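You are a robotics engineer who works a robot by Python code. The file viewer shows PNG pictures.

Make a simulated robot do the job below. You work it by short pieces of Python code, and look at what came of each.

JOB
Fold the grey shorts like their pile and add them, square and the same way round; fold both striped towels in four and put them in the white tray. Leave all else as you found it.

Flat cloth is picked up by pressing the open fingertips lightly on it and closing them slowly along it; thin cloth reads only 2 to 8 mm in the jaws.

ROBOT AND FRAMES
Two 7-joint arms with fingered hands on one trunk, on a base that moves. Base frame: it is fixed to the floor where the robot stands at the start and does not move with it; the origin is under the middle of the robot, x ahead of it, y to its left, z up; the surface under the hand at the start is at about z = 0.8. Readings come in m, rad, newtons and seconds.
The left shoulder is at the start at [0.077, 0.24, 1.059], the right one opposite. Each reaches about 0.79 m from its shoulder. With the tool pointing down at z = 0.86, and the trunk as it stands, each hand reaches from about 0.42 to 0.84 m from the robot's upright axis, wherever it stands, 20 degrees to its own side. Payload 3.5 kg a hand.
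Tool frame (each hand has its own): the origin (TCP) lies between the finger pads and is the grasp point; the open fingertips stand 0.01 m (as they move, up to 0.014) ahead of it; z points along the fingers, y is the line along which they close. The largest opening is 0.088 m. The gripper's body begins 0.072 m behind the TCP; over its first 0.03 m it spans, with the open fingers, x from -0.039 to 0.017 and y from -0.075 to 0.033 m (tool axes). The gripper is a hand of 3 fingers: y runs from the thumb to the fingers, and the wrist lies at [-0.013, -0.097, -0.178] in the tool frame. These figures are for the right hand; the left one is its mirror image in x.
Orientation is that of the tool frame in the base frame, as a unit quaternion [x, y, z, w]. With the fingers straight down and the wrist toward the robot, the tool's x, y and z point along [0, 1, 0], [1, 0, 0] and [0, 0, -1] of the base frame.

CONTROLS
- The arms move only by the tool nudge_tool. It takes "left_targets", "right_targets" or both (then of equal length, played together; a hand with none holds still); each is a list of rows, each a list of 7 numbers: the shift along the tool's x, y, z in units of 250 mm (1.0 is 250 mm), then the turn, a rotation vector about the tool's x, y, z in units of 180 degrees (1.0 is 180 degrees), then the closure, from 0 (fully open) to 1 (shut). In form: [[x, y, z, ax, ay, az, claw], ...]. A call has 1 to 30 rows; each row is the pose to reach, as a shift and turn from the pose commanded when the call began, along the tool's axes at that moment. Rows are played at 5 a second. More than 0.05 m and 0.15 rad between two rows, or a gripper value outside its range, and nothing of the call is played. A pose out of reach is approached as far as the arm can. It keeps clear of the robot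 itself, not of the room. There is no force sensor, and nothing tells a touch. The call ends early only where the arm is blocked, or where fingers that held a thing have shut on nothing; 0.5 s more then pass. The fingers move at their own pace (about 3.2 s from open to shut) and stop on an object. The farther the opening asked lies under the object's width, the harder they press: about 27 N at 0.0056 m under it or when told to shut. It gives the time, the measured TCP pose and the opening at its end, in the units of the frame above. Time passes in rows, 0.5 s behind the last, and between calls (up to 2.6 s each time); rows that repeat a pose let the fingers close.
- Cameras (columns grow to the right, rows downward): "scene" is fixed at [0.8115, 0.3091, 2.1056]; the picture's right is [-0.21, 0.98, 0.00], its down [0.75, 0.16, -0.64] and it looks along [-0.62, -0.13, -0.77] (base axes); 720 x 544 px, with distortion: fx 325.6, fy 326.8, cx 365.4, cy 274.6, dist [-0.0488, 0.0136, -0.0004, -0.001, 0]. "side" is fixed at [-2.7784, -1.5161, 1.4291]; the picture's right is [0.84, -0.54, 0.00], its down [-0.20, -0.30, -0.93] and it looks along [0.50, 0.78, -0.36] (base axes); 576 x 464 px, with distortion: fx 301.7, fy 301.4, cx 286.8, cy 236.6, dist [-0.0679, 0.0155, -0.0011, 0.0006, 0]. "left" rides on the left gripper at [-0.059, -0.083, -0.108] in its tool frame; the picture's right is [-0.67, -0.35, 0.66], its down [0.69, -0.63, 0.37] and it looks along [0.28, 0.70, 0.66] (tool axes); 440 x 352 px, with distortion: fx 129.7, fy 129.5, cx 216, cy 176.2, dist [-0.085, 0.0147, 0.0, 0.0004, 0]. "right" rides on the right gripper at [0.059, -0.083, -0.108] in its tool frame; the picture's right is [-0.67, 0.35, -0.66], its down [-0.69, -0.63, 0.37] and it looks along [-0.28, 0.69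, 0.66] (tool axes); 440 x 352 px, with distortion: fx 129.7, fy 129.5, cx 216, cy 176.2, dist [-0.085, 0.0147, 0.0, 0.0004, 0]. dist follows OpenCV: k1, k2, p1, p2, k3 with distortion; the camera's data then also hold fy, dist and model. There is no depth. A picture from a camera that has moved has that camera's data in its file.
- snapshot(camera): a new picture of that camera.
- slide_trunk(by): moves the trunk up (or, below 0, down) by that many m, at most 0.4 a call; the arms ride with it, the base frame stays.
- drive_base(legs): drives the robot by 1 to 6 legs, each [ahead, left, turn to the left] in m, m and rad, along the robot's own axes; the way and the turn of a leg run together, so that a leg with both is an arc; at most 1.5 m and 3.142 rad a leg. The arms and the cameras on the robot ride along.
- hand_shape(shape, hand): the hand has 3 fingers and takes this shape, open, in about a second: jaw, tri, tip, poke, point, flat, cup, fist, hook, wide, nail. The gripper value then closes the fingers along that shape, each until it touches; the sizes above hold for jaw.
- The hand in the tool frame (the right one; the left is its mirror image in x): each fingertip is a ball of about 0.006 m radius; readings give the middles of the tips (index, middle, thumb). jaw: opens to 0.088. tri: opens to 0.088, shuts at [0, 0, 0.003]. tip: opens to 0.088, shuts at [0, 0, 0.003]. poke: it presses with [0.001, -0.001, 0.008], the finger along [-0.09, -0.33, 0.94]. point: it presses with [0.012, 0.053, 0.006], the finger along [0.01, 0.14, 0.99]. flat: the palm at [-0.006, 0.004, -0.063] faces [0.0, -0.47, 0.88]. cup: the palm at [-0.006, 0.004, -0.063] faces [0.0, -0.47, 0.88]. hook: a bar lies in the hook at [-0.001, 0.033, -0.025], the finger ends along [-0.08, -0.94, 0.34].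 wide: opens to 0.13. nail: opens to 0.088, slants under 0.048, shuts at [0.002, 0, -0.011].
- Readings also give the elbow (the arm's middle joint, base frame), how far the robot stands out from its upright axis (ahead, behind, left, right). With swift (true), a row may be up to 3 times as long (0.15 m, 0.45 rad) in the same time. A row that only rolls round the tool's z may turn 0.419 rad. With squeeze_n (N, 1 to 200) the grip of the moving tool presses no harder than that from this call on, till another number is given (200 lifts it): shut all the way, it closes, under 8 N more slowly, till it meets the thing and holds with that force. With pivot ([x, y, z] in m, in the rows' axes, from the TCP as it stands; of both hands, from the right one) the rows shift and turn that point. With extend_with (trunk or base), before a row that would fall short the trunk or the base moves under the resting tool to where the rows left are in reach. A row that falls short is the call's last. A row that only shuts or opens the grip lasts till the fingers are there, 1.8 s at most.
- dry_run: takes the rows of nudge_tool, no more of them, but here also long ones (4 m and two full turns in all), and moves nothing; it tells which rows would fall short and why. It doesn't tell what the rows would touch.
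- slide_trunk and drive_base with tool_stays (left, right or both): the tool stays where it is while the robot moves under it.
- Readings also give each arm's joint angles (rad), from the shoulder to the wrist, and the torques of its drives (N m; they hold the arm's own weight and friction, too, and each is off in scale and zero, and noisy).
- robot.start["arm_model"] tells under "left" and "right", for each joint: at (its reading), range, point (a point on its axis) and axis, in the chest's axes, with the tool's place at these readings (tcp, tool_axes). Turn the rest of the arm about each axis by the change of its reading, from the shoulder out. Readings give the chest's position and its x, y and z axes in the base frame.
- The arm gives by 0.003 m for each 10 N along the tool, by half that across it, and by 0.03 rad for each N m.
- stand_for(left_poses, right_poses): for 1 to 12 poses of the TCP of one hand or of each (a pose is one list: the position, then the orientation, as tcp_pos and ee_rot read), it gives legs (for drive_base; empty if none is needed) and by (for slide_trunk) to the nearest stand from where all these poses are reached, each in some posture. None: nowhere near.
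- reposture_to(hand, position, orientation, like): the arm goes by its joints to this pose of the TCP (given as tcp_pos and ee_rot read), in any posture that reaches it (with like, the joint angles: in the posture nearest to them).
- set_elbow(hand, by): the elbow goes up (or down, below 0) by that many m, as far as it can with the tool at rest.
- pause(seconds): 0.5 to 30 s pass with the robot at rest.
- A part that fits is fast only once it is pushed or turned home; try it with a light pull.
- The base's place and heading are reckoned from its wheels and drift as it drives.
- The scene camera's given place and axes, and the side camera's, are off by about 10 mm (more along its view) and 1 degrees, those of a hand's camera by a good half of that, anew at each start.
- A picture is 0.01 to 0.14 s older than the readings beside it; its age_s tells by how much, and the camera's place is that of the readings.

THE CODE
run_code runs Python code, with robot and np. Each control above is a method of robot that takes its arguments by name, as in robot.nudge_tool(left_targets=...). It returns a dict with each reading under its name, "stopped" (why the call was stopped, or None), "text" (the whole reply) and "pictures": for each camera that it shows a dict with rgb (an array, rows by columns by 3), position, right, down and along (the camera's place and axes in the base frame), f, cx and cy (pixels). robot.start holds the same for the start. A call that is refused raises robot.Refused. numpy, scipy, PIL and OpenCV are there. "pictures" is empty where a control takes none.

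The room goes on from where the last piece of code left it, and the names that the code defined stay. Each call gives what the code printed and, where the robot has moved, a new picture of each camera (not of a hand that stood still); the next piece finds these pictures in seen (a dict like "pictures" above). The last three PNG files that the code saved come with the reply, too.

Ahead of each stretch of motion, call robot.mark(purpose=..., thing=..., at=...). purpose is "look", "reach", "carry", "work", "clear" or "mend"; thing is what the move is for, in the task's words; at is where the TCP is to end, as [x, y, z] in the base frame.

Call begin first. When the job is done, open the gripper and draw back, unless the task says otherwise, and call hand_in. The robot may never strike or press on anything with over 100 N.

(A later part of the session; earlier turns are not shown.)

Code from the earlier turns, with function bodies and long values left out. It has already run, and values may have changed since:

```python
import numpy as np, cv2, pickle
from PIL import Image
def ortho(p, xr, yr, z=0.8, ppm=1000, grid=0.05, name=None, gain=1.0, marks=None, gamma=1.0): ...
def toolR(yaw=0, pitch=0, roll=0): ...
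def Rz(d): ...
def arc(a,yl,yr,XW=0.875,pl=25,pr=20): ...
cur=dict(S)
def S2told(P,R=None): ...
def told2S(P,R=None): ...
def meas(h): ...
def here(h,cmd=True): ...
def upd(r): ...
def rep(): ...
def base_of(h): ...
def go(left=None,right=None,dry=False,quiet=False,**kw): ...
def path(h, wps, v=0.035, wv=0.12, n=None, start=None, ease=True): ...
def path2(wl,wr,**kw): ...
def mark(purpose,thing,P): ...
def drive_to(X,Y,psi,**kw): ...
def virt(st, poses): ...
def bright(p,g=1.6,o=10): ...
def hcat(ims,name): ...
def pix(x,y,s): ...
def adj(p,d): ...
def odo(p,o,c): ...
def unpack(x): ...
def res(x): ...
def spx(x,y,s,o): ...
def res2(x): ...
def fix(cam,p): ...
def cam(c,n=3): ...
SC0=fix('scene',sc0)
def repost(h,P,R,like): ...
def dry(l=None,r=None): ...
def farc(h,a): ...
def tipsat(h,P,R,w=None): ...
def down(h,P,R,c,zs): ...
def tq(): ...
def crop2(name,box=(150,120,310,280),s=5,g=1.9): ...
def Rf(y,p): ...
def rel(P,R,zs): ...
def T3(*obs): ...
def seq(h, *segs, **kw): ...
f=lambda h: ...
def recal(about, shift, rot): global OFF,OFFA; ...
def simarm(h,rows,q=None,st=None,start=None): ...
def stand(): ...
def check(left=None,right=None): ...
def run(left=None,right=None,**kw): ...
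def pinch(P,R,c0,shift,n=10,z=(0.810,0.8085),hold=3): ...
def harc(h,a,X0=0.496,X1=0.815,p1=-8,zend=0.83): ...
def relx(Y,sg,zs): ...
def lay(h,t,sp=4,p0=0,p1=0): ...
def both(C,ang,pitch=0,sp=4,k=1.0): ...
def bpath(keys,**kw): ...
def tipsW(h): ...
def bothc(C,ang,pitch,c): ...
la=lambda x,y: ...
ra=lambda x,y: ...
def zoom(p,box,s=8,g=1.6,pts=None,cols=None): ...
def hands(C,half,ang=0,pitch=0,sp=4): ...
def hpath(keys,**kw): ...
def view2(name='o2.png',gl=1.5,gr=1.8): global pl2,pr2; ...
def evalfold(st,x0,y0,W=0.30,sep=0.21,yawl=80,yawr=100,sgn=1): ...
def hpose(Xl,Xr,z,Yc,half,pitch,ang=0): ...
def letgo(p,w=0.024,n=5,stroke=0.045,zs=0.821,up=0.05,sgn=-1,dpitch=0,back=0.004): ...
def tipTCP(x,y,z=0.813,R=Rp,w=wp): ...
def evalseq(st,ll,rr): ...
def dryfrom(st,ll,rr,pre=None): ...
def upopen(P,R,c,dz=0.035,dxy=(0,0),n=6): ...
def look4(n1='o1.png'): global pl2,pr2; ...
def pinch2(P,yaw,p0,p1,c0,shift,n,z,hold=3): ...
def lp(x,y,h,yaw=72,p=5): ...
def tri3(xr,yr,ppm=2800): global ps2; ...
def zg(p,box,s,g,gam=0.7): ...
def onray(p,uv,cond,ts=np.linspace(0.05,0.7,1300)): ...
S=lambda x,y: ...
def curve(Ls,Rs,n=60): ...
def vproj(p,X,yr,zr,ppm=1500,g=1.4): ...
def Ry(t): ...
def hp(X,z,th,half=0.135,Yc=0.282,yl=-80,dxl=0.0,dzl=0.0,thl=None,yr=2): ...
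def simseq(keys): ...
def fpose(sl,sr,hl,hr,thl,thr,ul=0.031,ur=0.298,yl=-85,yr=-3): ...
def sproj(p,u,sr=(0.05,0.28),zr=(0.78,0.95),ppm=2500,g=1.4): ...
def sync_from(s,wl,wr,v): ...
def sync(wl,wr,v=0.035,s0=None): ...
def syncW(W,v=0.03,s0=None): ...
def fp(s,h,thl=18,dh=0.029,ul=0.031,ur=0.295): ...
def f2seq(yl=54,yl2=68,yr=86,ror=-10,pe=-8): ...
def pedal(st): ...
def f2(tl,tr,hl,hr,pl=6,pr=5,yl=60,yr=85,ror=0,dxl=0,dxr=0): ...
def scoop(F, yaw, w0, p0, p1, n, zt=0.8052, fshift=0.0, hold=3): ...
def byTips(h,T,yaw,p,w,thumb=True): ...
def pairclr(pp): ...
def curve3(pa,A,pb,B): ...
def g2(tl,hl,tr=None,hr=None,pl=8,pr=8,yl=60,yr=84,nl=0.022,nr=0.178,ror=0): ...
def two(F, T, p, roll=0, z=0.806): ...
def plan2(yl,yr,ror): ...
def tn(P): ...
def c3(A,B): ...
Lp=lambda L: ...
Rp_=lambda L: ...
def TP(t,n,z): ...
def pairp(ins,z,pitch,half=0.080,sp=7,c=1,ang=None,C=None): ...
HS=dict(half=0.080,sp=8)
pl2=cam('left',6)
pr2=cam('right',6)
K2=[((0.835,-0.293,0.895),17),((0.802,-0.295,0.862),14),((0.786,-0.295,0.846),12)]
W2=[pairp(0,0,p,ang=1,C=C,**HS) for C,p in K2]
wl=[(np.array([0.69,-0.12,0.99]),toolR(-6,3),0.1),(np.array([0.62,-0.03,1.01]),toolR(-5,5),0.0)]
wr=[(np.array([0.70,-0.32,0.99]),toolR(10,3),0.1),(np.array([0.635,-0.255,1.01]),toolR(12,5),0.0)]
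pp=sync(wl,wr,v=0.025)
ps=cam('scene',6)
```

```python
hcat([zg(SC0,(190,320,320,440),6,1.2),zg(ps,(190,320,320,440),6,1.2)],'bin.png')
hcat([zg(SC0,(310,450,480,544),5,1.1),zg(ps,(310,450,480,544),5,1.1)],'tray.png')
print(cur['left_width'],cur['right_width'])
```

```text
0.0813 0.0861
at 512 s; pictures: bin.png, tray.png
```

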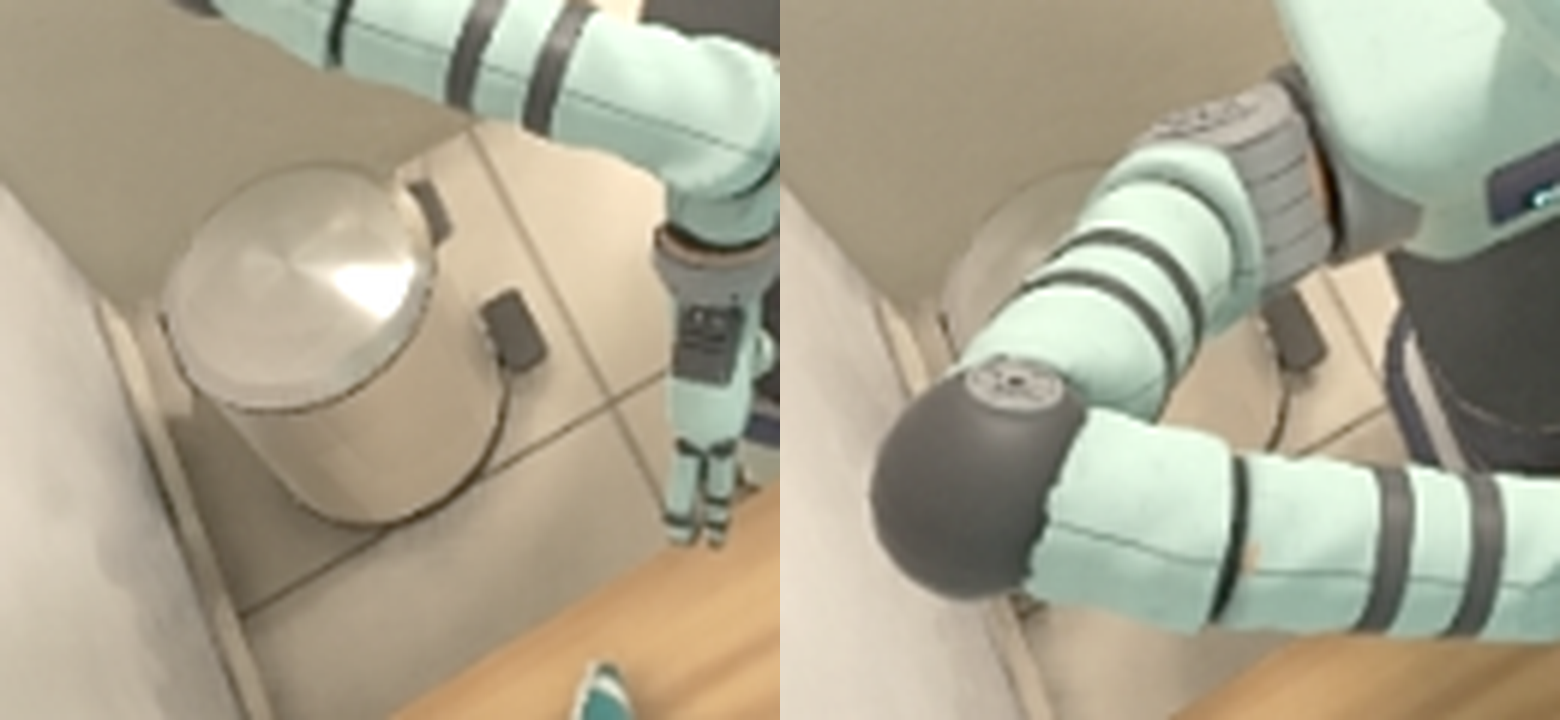

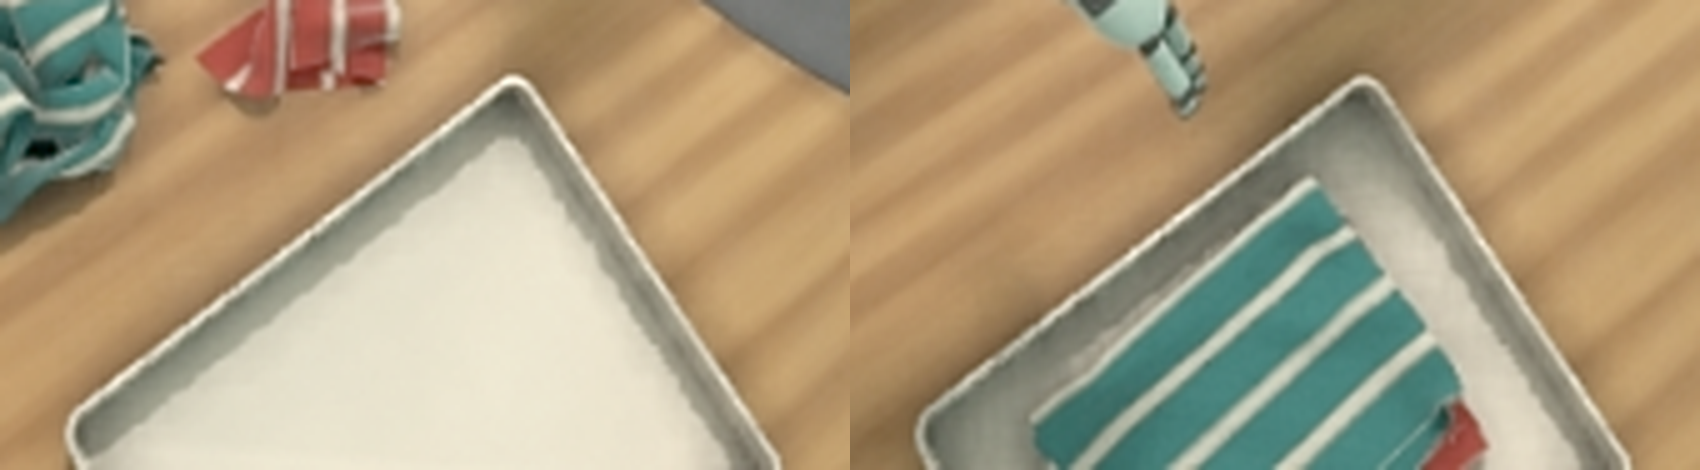

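Request:
hand_in()

```text
Handed in.
```

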